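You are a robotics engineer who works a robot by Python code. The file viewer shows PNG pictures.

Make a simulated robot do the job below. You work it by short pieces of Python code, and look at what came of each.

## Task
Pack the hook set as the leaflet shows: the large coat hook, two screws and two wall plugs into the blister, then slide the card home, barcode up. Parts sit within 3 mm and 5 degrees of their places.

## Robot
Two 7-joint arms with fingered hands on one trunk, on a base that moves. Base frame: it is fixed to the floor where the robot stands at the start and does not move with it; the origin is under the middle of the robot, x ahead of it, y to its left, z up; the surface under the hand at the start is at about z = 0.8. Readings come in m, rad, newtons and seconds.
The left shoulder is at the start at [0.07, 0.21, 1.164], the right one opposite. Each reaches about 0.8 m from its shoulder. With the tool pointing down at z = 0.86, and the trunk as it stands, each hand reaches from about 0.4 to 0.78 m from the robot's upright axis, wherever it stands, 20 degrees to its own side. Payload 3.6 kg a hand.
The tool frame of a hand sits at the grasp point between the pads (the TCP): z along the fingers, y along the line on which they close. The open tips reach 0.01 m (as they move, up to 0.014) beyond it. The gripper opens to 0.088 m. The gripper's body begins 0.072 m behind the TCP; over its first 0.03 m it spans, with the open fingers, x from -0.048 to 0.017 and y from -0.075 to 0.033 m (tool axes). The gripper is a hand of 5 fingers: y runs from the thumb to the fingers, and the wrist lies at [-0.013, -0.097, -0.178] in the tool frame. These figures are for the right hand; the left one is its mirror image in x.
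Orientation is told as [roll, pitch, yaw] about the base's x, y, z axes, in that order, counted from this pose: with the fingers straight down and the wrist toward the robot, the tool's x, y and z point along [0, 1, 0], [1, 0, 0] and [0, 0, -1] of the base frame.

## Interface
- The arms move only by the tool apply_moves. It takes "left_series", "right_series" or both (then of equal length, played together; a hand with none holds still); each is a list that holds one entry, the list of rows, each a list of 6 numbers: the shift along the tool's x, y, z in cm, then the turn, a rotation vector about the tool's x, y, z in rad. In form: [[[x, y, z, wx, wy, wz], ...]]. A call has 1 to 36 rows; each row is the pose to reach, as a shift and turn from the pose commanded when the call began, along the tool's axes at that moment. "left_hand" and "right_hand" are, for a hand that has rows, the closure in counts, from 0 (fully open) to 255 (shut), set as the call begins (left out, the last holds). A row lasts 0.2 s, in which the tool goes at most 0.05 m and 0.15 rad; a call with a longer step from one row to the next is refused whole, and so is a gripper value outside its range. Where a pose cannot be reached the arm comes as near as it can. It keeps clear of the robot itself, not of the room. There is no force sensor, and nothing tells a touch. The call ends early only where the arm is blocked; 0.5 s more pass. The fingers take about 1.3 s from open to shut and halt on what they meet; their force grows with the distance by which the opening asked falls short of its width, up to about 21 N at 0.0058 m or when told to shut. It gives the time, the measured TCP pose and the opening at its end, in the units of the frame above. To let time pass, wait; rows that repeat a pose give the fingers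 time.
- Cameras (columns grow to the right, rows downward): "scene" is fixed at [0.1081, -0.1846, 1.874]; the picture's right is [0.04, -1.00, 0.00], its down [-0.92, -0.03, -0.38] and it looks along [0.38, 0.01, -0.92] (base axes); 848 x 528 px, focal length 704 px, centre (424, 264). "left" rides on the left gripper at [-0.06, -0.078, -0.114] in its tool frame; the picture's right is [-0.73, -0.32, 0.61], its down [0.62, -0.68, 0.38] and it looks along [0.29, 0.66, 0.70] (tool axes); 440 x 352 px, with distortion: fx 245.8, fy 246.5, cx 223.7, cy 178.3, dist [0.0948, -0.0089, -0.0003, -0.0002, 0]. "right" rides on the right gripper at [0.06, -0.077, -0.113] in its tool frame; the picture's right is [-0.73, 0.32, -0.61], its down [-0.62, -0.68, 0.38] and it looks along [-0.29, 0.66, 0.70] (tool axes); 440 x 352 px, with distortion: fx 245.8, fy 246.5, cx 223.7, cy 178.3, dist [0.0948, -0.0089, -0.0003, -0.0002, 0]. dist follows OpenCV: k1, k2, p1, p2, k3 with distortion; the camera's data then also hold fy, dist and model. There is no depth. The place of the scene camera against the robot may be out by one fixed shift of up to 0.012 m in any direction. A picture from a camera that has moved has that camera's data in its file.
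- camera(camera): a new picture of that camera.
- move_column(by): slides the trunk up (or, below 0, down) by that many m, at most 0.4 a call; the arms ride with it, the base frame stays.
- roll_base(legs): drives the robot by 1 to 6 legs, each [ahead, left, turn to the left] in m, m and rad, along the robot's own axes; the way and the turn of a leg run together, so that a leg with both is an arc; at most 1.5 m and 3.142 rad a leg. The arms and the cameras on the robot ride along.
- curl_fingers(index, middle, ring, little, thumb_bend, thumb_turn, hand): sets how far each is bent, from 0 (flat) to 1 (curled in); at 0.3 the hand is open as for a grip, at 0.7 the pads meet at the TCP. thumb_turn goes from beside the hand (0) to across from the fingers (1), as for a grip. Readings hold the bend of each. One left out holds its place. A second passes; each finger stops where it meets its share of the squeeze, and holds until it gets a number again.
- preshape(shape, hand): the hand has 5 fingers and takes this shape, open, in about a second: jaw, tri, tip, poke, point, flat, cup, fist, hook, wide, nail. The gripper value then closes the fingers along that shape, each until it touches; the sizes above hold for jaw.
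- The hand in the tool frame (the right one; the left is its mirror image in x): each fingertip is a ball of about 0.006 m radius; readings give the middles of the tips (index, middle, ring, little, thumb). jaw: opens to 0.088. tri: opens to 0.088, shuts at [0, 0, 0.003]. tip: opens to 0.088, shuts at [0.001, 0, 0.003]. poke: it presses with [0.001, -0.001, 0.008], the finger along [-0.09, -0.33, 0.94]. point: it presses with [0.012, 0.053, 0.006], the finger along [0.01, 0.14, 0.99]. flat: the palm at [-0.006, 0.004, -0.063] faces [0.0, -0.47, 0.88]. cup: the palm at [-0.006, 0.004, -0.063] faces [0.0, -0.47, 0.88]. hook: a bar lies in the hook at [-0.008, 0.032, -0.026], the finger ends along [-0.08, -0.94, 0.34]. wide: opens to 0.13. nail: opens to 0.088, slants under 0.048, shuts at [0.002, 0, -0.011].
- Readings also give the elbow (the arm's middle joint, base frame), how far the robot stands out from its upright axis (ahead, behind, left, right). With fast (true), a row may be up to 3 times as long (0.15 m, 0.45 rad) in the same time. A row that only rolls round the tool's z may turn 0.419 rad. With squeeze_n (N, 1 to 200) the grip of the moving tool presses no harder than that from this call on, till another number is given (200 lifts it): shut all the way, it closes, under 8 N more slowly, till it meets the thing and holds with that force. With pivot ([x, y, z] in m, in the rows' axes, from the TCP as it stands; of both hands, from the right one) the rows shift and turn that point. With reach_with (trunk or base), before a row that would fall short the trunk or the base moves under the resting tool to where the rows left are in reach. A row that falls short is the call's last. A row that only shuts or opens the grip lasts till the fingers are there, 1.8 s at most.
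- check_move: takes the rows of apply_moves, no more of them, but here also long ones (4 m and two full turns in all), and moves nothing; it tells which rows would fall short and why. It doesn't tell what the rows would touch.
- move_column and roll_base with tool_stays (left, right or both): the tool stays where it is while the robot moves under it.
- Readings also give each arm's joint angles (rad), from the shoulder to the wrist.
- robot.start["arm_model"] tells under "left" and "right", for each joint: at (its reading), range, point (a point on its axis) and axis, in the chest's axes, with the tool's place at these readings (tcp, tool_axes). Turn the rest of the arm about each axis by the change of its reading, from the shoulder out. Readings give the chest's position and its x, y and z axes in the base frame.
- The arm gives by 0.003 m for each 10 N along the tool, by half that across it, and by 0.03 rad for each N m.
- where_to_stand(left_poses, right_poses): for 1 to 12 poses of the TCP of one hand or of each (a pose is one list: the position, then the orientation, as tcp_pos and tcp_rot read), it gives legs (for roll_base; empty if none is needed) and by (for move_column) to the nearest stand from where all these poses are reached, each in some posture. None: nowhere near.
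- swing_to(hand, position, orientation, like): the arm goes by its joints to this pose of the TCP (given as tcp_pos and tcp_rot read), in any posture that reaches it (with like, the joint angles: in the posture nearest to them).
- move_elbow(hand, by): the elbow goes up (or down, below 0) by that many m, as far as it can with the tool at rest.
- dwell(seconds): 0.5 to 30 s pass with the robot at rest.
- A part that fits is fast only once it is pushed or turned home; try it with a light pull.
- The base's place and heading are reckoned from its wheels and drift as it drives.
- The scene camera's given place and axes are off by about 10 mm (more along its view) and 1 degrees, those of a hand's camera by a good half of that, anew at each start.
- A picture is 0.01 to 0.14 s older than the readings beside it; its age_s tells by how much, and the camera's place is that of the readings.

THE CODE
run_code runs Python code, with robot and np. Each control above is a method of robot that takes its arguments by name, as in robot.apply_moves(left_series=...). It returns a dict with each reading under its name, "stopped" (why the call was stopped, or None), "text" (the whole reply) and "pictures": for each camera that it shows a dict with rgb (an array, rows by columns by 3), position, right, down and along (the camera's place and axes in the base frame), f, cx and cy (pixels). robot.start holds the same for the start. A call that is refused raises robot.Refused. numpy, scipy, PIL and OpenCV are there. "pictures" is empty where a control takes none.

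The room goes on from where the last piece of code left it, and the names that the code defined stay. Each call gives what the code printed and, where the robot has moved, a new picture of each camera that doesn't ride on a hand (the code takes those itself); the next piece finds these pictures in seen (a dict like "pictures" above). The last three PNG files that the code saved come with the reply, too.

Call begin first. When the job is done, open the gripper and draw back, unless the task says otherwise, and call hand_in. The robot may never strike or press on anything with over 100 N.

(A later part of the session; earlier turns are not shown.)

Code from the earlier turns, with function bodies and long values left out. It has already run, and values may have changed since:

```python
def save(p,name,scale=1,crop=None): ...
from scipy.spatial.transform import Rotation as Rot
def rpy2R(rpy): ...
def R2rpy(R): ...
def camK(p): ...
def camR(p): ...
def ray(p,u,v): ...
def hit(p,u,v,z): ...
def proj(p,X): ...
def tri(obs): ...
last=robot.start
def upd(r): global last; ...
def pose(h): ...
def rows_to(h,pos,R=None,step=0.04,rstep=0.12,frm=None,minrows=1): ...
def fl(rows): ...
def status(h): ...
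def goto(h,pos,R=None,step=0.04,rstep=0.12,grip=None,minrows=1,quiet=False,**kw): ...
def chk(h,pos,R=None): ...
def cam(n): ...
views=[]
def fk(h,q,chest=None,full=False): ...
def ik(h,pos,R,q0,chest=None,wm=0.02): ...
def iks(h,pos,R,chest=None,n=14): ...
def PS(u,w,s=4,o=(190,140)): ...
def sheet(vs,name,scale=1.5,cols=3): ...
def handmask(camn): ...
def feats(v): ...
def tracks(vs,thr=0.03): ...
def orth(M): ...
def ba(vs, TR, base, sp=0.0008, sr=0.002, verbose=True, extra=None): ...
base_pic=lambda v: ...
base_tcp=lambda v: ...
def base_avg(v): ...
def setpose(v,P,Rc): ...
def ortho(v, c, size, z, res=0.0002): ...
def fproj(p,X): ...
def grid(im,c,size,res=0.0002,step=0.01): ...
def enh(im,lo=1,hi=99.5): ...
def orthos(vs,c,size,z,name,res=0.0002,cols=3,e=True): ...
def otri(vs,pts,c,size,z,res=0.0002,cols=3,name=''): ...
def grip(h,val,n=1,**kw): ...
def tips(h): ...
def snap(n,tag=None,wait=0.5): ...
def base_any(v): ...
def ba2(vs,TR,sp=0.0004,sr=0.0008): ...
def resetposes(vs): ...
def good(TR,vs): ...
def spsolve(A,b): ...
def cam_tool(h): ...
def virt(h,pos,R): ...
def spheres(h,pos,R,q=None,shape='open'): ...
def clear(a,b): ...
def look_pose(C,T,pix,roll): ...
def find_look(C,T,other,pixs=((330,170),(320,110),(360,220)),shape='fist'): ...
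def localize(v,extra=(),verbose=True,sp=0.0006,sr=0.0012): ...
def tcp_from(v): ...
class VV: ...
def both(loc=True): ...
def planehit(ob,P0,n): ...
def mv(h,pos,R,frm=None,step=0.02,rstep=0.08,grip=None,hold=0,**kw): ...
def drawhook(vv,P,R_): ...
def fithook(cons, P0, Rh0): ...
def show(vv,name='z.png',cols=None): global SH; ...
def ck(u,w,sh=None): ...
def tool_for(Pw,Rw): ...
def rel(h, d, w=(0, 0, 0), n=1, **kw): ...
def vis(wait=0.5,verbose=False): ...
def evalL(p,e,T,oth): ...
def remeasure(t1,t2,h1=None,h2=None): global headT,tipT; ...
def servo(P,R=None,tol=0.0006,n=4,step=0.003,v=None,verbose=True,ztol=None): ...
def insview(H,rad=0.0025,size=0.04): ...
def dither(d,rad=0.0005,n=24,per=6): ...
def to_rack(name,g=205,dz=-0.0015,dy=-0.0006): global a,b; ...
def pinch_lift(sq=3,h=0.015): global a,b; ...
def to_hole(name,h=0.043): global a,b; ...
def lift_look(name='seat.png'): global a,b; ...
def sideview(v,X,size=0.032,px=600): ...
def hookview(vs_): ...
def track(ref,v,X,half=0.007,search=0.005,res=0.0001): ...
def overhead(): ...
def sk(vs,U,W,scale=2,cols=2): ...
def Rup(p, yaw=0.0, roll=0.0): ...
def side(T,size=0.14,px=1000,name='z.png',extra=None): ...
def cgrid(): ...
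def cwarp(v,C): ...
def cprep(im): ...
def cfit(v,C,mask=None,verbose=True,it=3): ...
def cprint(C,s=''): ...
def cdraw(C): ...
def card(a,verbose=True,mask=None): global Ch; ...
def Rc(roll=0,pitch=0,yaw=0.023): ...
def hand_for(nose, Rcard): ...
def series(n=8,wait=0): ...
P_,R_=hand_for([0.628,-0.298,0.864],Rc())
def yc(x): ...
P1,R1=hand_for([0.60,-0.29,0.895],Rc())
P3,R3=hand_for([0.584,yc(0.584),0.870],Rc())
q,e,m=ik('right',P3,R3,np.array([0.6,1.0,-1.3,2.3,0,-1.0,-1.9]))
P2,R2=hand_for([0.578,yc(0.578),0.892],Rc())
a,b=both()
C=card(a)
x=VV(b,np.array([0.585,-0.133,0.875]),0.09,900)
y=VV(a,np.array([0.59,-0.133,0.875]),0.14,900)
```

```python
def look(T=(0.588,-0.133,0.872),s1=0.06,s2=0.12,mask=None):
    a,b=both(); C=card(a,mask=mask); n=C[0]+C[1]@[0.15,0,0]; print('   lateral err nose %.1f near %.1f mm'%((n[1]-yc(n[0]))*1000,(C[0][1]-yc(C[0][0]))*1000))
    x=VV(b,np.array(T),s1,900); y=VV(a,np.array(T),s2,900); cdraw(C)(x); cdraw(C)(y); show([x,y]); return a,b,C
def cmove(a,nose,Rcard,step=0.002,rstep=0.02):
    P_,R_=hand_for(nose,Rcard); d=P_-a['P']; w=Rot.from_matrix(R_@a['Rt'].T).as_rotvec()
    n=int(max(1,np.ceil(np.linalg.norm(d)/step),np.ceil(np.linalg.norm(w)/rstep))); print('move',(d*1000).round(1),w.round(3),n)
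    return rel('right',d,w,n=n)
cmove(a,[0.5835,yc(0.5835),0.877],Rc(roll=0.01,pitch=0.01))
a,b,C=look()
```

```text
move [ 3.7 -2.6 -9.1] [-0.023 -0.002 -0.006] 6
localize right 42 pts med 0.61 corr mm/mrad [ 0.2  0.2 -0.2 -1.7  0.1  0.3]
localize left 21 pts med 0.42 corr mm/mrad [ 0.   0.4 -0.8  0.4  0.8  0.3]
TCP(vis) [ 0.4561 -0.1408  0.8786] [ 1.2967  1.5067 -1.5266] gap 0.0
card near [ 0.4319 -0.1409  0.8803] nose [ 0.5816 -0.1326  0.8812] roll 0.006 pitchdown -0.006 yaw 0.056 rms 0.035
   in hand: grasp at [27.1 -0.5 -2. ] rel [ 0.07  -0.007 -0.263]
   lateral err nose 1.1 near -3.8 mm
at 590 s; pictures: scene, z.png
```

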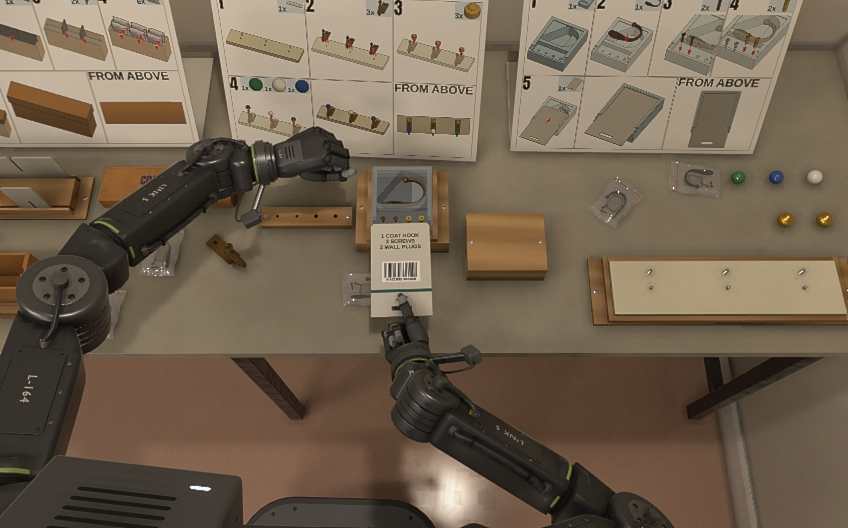

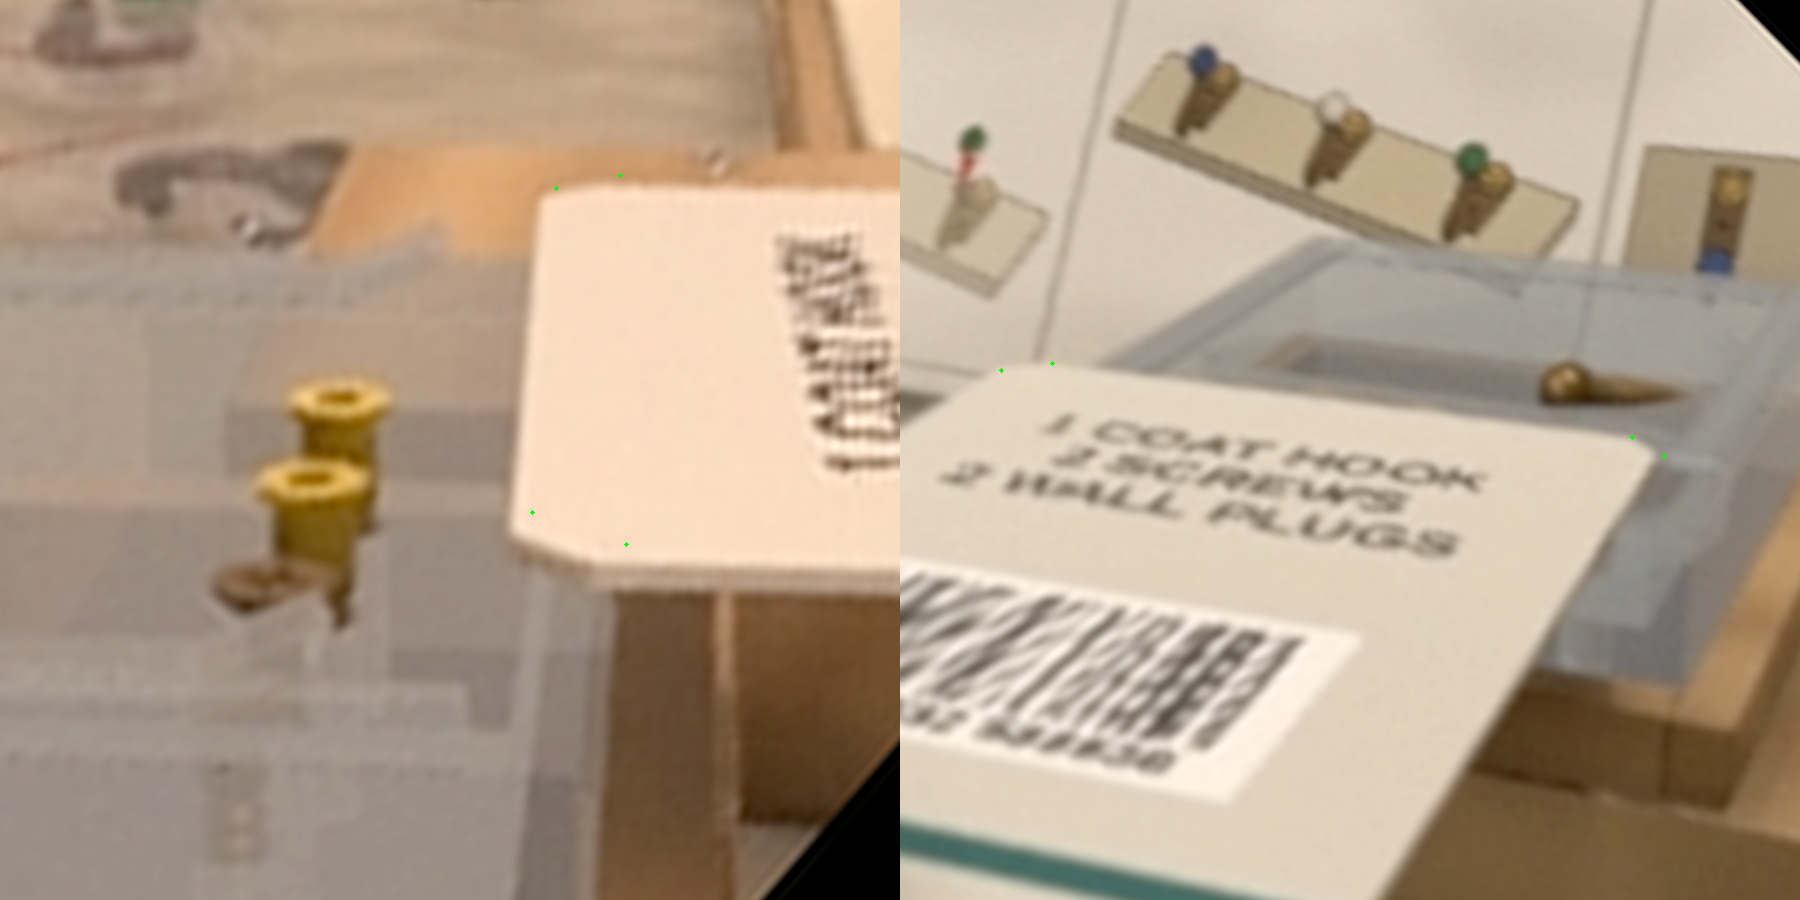

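```python
Rm=Rup(0).T@Rot.from_euler('xyz',[0.07,0.005,-0.285]).as_matrix()
Chm=(np.array([0,0,0.003])-Rm@np.array([0.0267,-0.0004,-0.0015]),Rm)
def hand_m(nose,Rcard):
    Rh=Rcard@Chm[1].T; near=np.array(nose)-Rcard@[0.15,0,0]; return near-Rh@Chm[0],Rh
P_,R_=hand_m([0.5838,yc(0.5838),0.8745],Rc(pitch=0.015)); print(P_)
v=servo(P_,R_,tol=0.0007,n=3,step=0.0015,v=a)
a,b,C=look()
```

```text
[ 0.4577 -0.1378  0.8749]
  cmd [ 1.1  2.5 -3.1] err [ 1.63  0.32 -0.41]
  cmd [-1.1 -0.2  0.2] err [ 0.64  0.09 -0.86]
  cmd [-0.4 -0.1  0.5] err [-0.04  0.1   0.14]
localize right 37 pts med 0.54 corr mm/mrad [ 0.2  0.2 -0.2 -1.7  0.   0.4]
localize left 23 pts med 0.45 corr mm/mrad [ 0.   0.3 -0.8  0.6  0.7  0.1]
TCP(vis) [ 0.4578 -0.1377  0.875 ] [ 1.1793  1.4985 -1.6526] gap 0.0
card near [ 0.433  -0.1368  0.877 ] nose [ 0.583  -0.1366  0.8779] roll -0.035 pitchdown -0.006 yaw 0.001 rms 0.037
   in hand: grasp at [27.6  0.  -2.3] rel [ 0.037 -0.012 -0.309]
   lateral err nose -2.9 near 0.4 mm
at 594 s; pictures: scene, z.png
```

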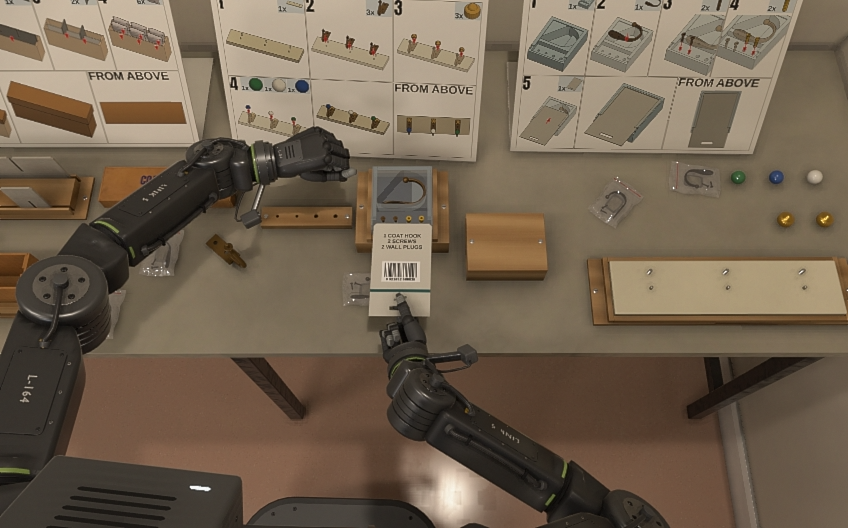

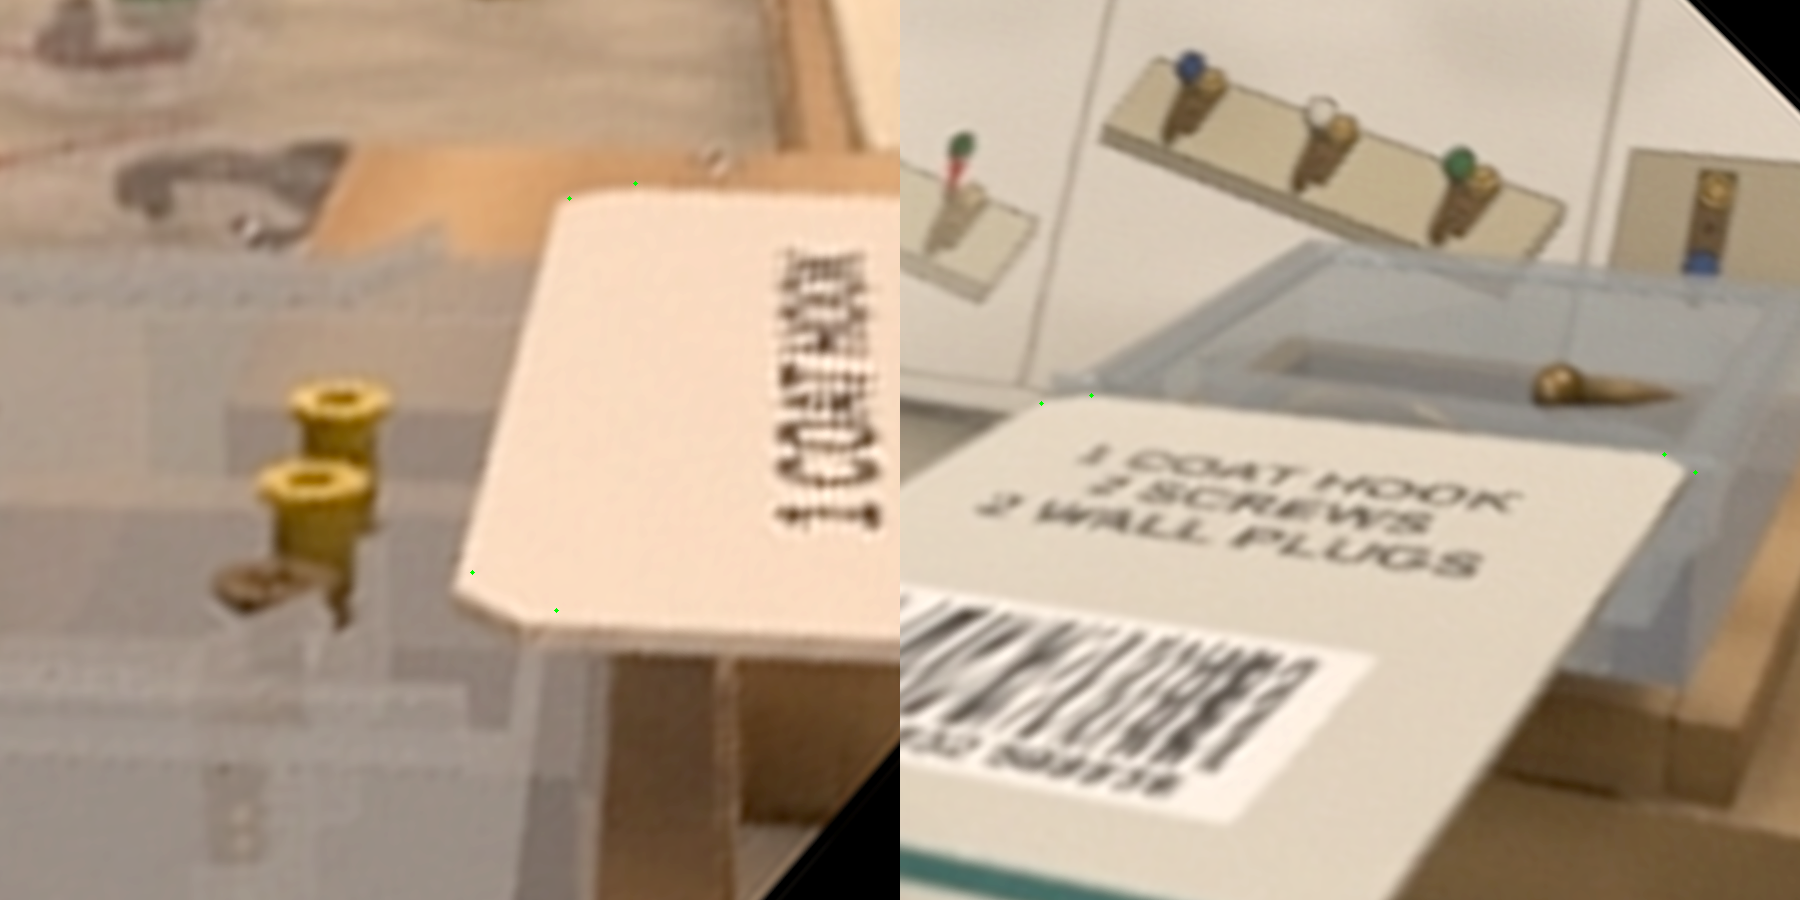

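```python
rel('right',[0,0,-0.003],n=3)
grip('right',255,squeeze_n=6); upd(robot.dwell(seconds=0.8))
grip('right',255,squeeze_n=5); upd(robot.dwell(seconds=0.8))
a,b,C=look(); tips('right')
```

```text
localize right 34 pts med 0.53 corr mm/mrad [ 0.1 -0.2 -0.2 -1.4  0.1 -0.1]
localize left 21 pts med 0.39 corr mm/mrad [-0.   0.5 -0.8  0.6  0.8  0.2]
TCP(vis) [ 0.4577 -0.1379  0.872 ] [ 1.173   1.4987 -1.6586] gap 0.0
card near [ 0.4341 -0.1372  0.875 ] nose [ 0.5839 -0.1328  0.8703] roll -0.000 pitchdown 0.031 yaw 0.029 rms 0.036
   in hand: grasp at [26.5 -0.5 -2.2] rel [ 0.071  0.023 -0.279]
   lateral err nose 0.8 near -0.1 mm
right tri gap 0.0 bend [0.7, 0.7, 1.0, 1.0, 0.7, 1.0] 
    [[7.6, 4.0, 3.0], [-6.9, 3.3, 4.0], [-21.1, -3.7, -53.7], [-30.8, -3.5, -59.2], [-0.1, -5.8, 2.8]]
at 598 s; pictures: scene, z.png
```

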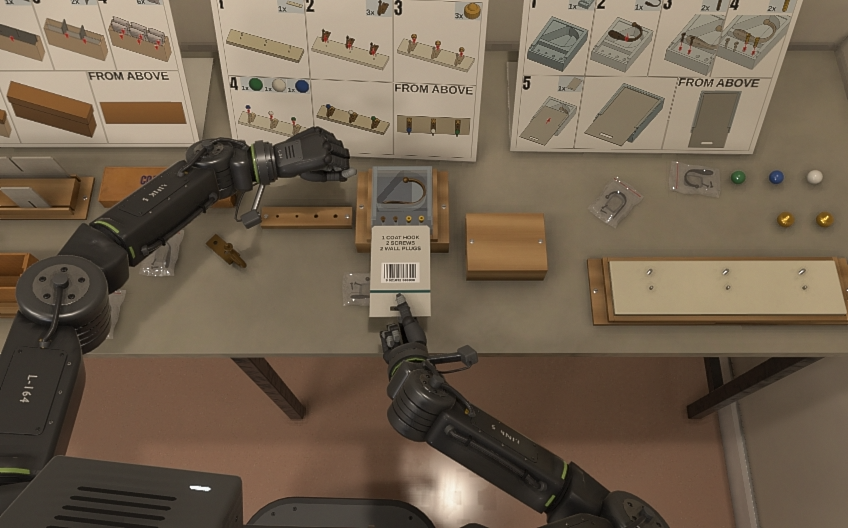

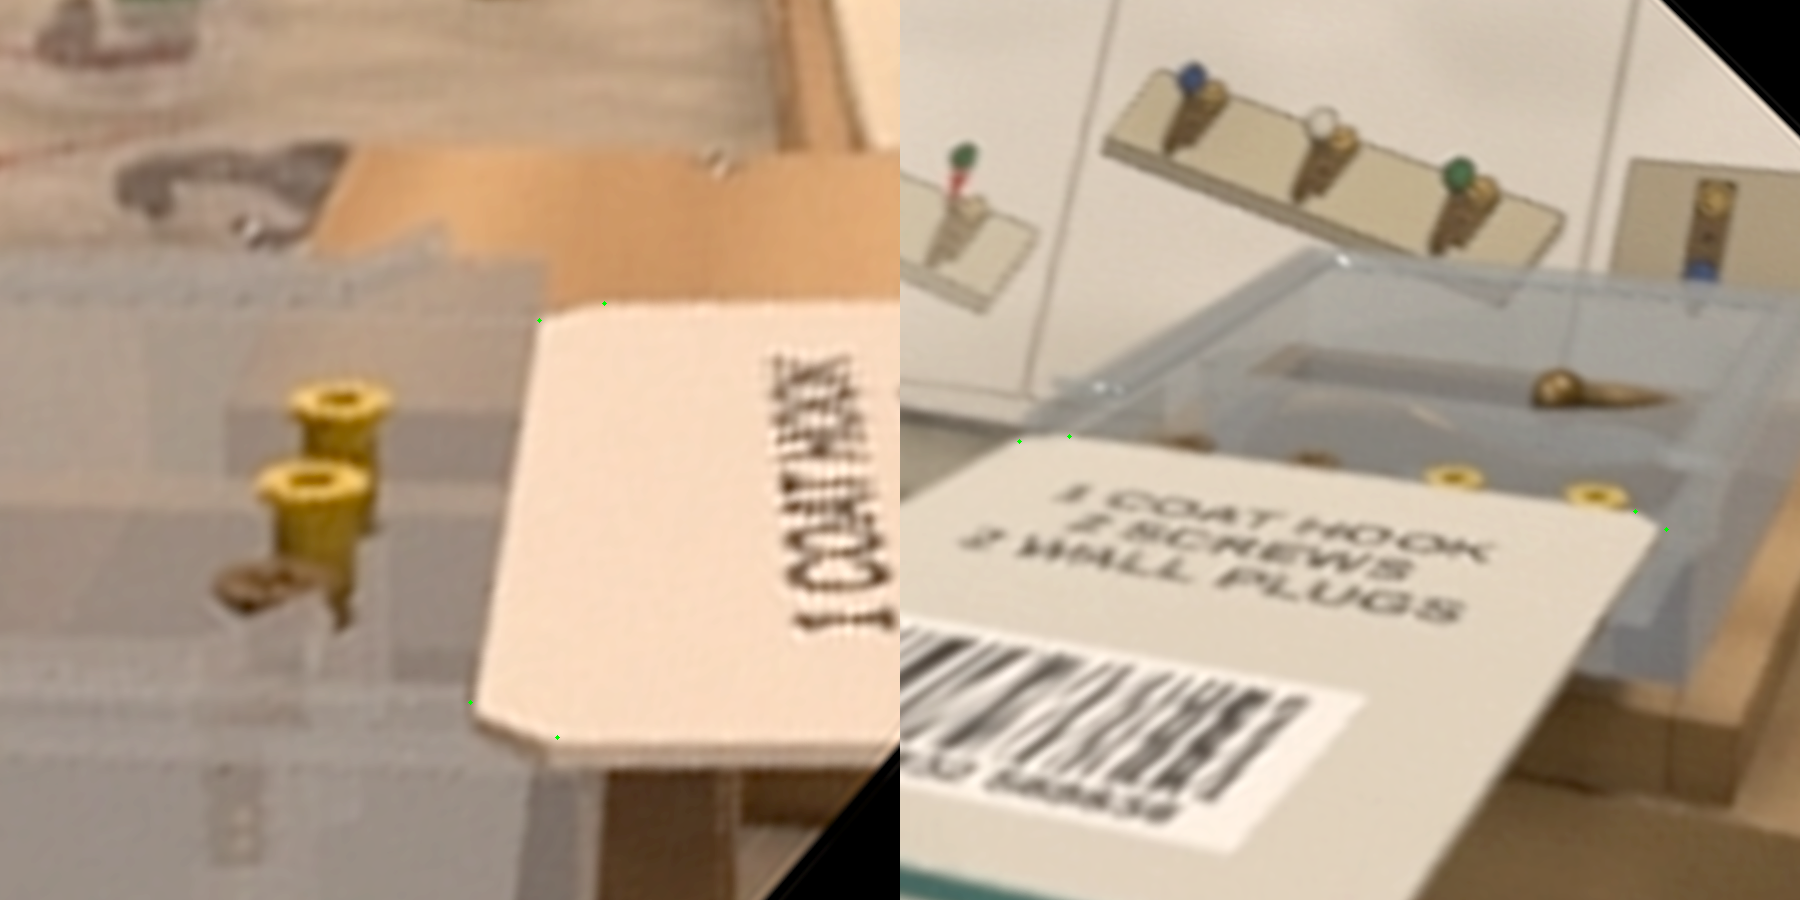

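```python
def bl(x_,w,z): return np.array([x_,yc(x_)+w,z])
def zoomc(a,b,C,xn=0.586,size=0.03):
    vv=[]
    for v in (b,a):
        for s in (1,-1):
            x=sideview(v,bl(xn,0.044*s,0.871),size,600)
            for w in (0.0475,):
                for xx in (0.579,0.586,0.60): x.dot(bl(xx-0.023*w*s,w*s,0.869))
            vv.append(x)
    show(vv,'z.png',cols=2)
zoomc(a,b,C)
```

```text
at 598 s; pictures: z.png
```

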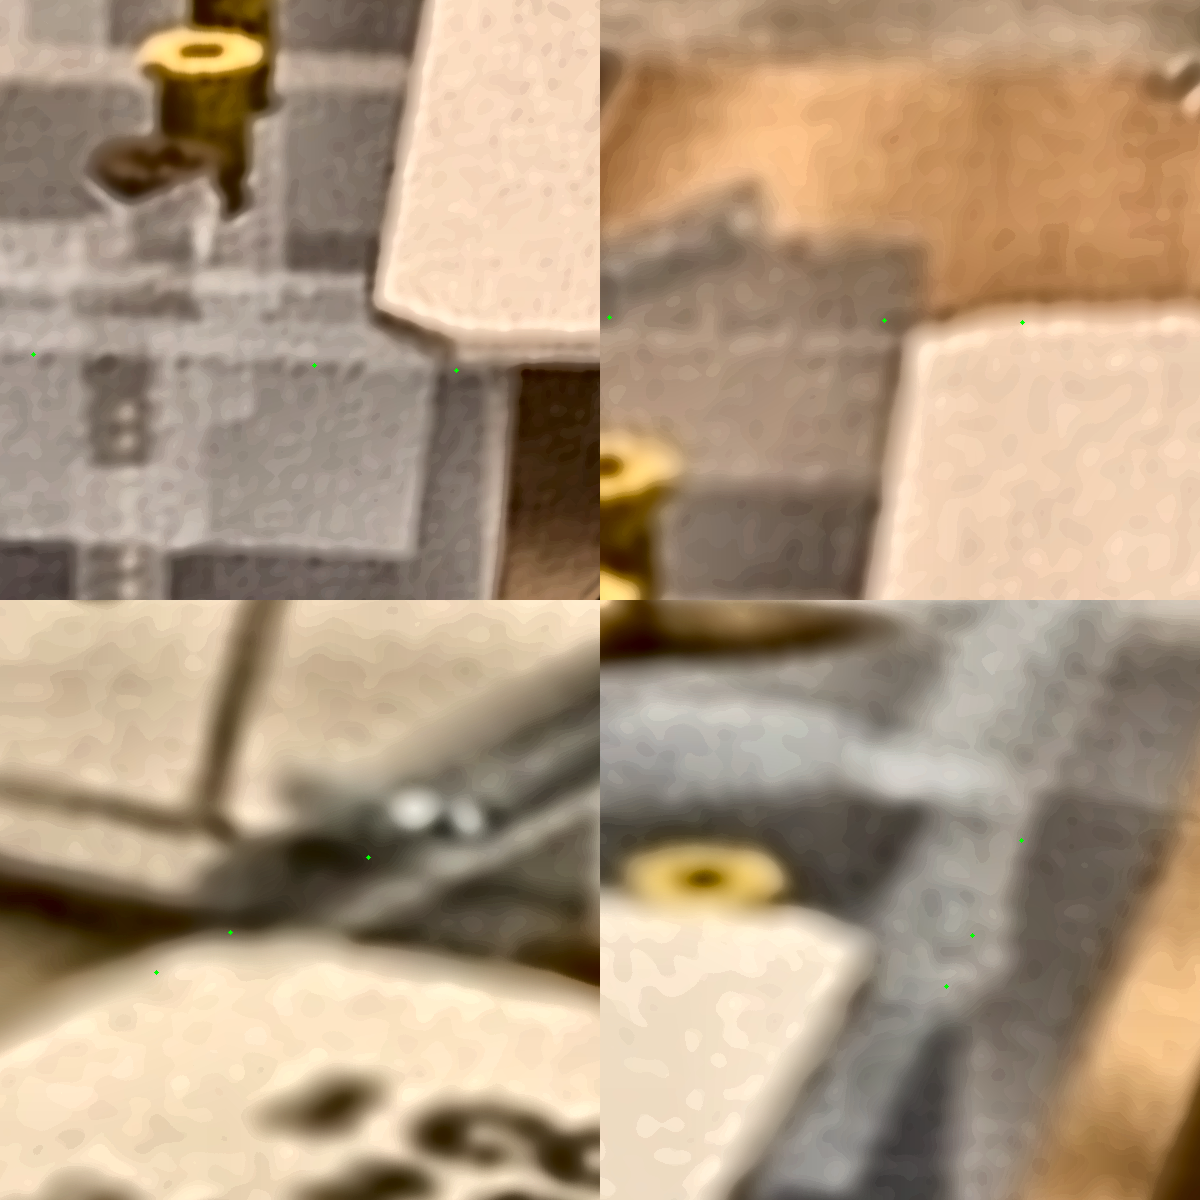

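```python
rel('right',[0.001,-0.001,-0.0005],n=3)
rel('right',[0.006,0.00014,0],n=8)
a,b,C=look(); tips('right'); zoomc(a,b,C,0.59)
x=VV(b,np.array([0.592,-0.133,0.87]),0.06,900); y=VV(a,np.array([0.592,-0.133,0.87]),0.12,900); show([x,y],'y.png')
```

```text
localize right 36 pts med 0.63 corr mm/mrad [-0.2 -0.1 -0.3 -1.3  0.5  0.3]
localize left 17 pts med 0.55 corr mm/mrad [ 0.   0.3 -0.2  0.1  0.3 -0.2]
TCP(vis) [ 0.4629 -0.1388  0.872 ] [ 1.1713  1.498  -1.6597] gap 0.0
card near [ 0.4374 -0.1357  0.8748] nose [ 0.5871 -0.1443  0.872 ] roll 0.022 pitchdown 0.019 yaw -0.057 rms 0.039
   in hand: grasp at [28.5 -0.6 -2.3] rel [ 0.095  0.016 -0.367]
   lateral err nose -10.7 near 1.3 mm
right tri gap 0.0 bend [0.7, 0.71, 1.0, 1.0, 0.7, 1.0] 
    [[7.6, 4.9, 4.0], [-6.4, 4.2, 4.5], [-21.1, -3.7, -53.7], [-30.2, -5.4, -58.0], [-0.1, -5.8, 2.8]]
at 601 s; pictures: scene, z.png, y.png
```

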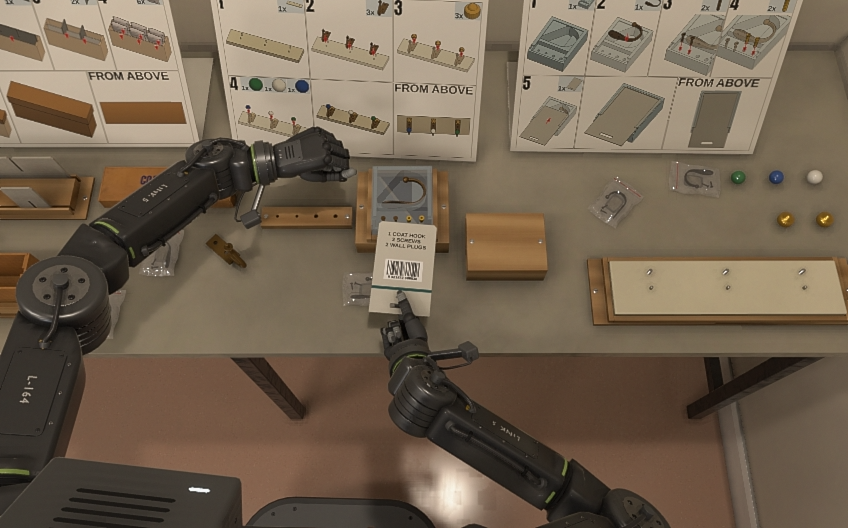

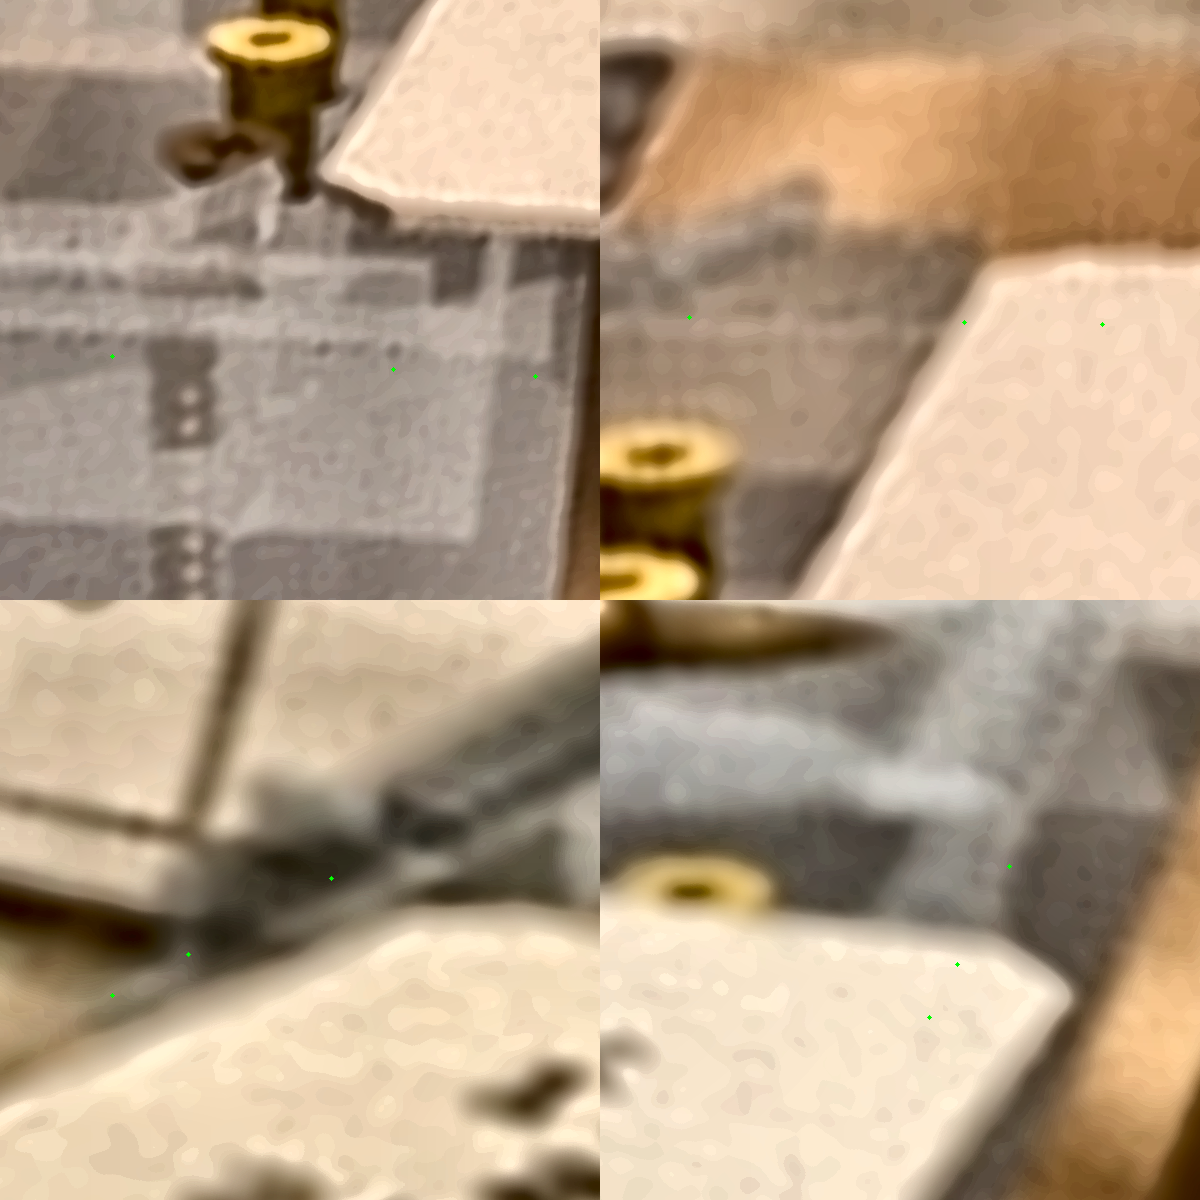

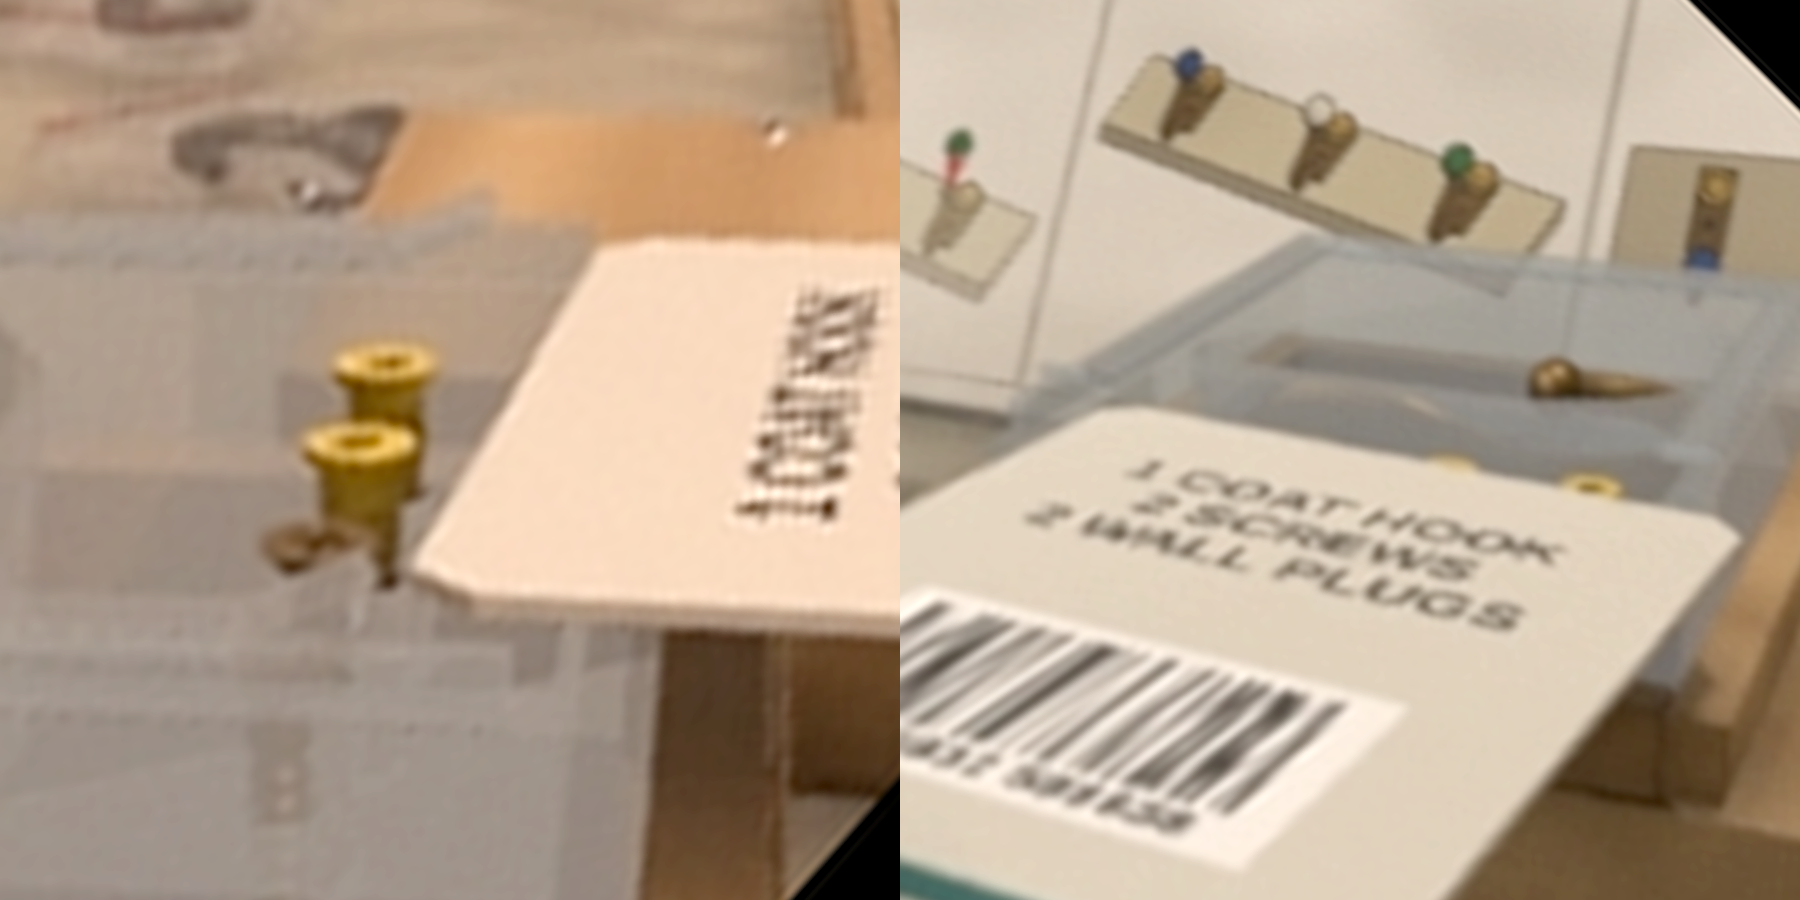

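```python
rel('right',[-0.003,0,0],n=4)
def bestviews(X,n=6,minang=0.25):
    c=[]
    for i,v in enumerate(views):
        if v.get('cam') not in ('left','right'): continue
        d=X-np.array(v['position']); dist=np.linalg.norm(d)
        if d@np.array(v['along'])<0.03: continue
        uv=fproj(v,X)[0]
        if not(15<uv[0]<425 and 15<uv[1]<337): continue
        # hand mask
        if v['cam']=='right' and uv[0]>185 and uv[1]>120: continue
        if v['cam']=='left' and uv[0]<255 and uv[1]>100: continue
        c.append((dist,i,d/dist))
    c.sort(key=lambda o:o[0]); out=[]
    for o in c:
        if all(np.arccos(np.clip(o[2]@p[2],-1,1))>minang for p in out): out.append(o)
    for o in out[:n]: print(o[1],views[o[1]]['cam'],'%.3f'%o[0],o[2].round(2))
    return [views[o[1]] for o in out[:n]]
XR=bl(0.588,-0.045,0.871); XL=bl(0.586,0.045,0.871)
vr=bestviews(XR); vl=bestviews(XL)
show([sideview(v,XR,0.035,600) for v in vr],'z.png',cols=3)
show([sideview(v,XL,0.035,600) for v in vl],'y.png',cols=3)
```

```text
233 right 0.170 [ 0.78 -0.   -0.62]
229 right 0.188 [ 0.41 -0.36 -0.84]
54 right 0.191 [ 0.12 -0.24 -0.96]
232 right 0.193 [ 0.46  0.   -0.89]
352 right 0.244 [ 0.91  0.21 -0.36]
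21 left 0.251 [ 0.35 -0.59 -0.72]
251 right 0.106 [ 0.45  0.05 -0.89]
48 right 0.140 [ 0.3  -0.17 -0.94]
264 right 0.143 [ 0.5  -0.32 -0.8 ]
171 left 0.171 [ 0.11 -0.92 -0.38]
234 right 0.188 [-0.04  0.08 -1.  ]
23 left 0.188 [ 0.45 -0.68 -0.58]
at 603 s; pictures: scene, z.png, y.png
```

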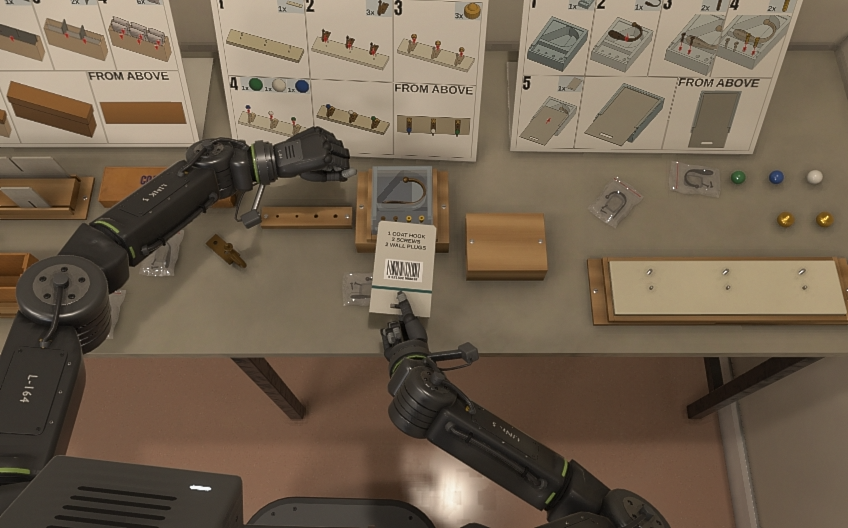

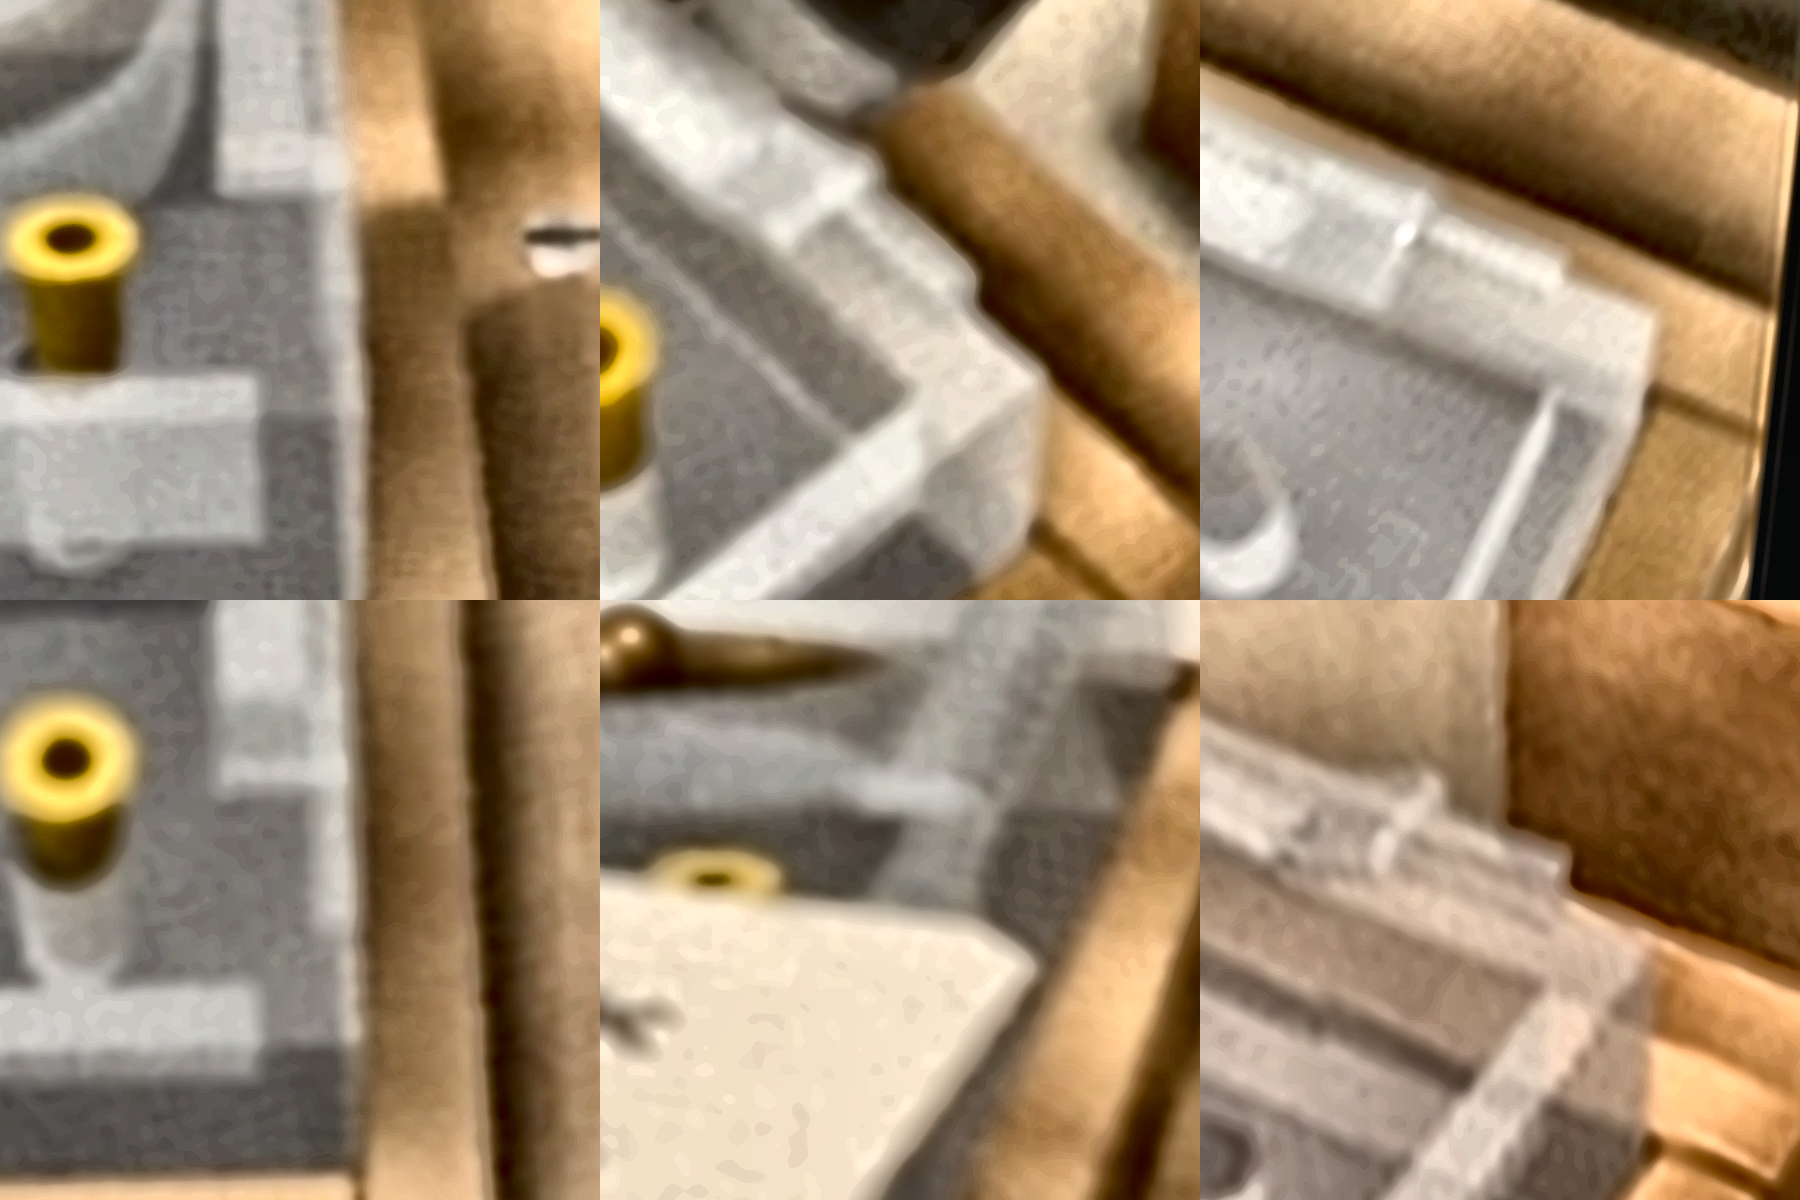

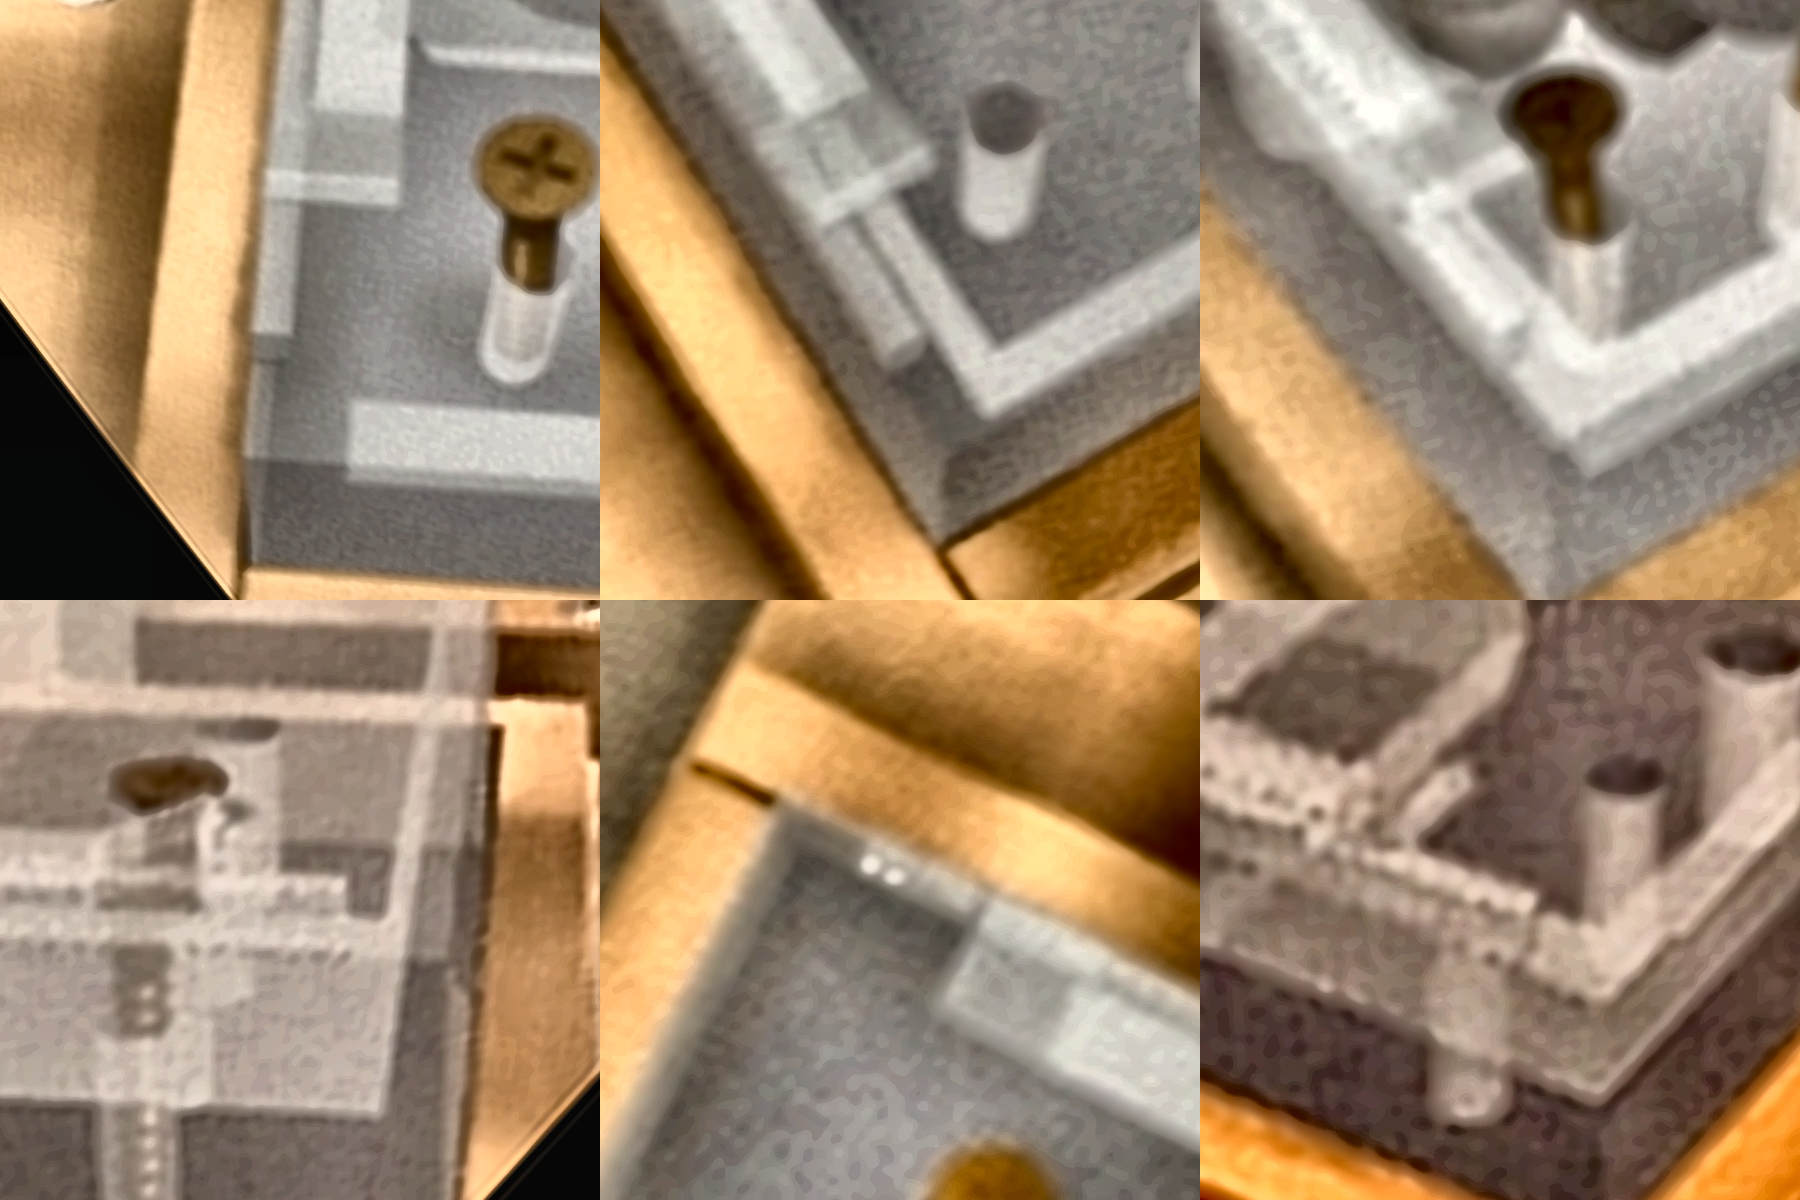

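```python
Rb=Rc(); Ob=np.array([0.5847,yc(0.5847)-0.0003,0.869])
def rep(C):
    for nm,p in (('L',[0.15,0.045,0]),('R',[0.15,-0.045,0]),('pinch',[0.027,0,0])):
        print('  ',nm,(Rb.T@(C[0]+C[1]@p-Ob)*1000).round(1),end='')
    print('  rel rpy',Rot.from_matrix(Rb.T@C[1]).as_euler('xyz').round(3))
def look2(T=(0.592,-0.133,0.87),s1=0.06,s2=0.12,mask=None):
    a,b=both(); C=card(a,mask=mask); rep(C)
    x=VV(b,np.array(T),s1,900); y=VV(a,np.array(T),s2,900); cdraw(C)(x); cdraw(C)(y); show([x,y]); return a,b,C
a,b,C=look2(); tips('right')
```

```text
localize right 41 pts med 0.55 corr mm/mrad [-0.1  0.2 -0.2 -1.6  0.2  0.7]
localize left 17 pts med 0.51 corr mm/mrad [-0.1  0.2  0.  -0.4  0.1 -0.2]
TCP(vis) [ 0.461  -0.1384  0.8724] [ 1.1644  1.4981 -1.6678] gap 0.0
card near [ 0.4363 -0.1363  0.8744] nose [ 0.5862 -0.1424  0.8738] roll 0.067 pitchdown 0.004 yaw -0.041 rms 0.036
   in hand: grasp at [27.6 -0.2 -2. ] rel [ 0.14 -0.   -0.35]
   L [ 4.1 36.3  7.8]   R [ -1.6 -53.3   1.8]   pinch [-121.5   -0.7    5.3]  rel rpy [ 0.067  0.004 -0.064]
right tri gap 0.0 bend [0.69, 0.7, 1.0, 1.0, 0.7, 1.0] 
    [[7.2, 5.7, 4.2], [-6.4, 4.2, 4.5], [-21.1, -3.7, -53.7], [-30.2, -5.4, -58.0], [0.9, -6.4, 2.4]]
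at 603 s; pictures: scene, z.png
```

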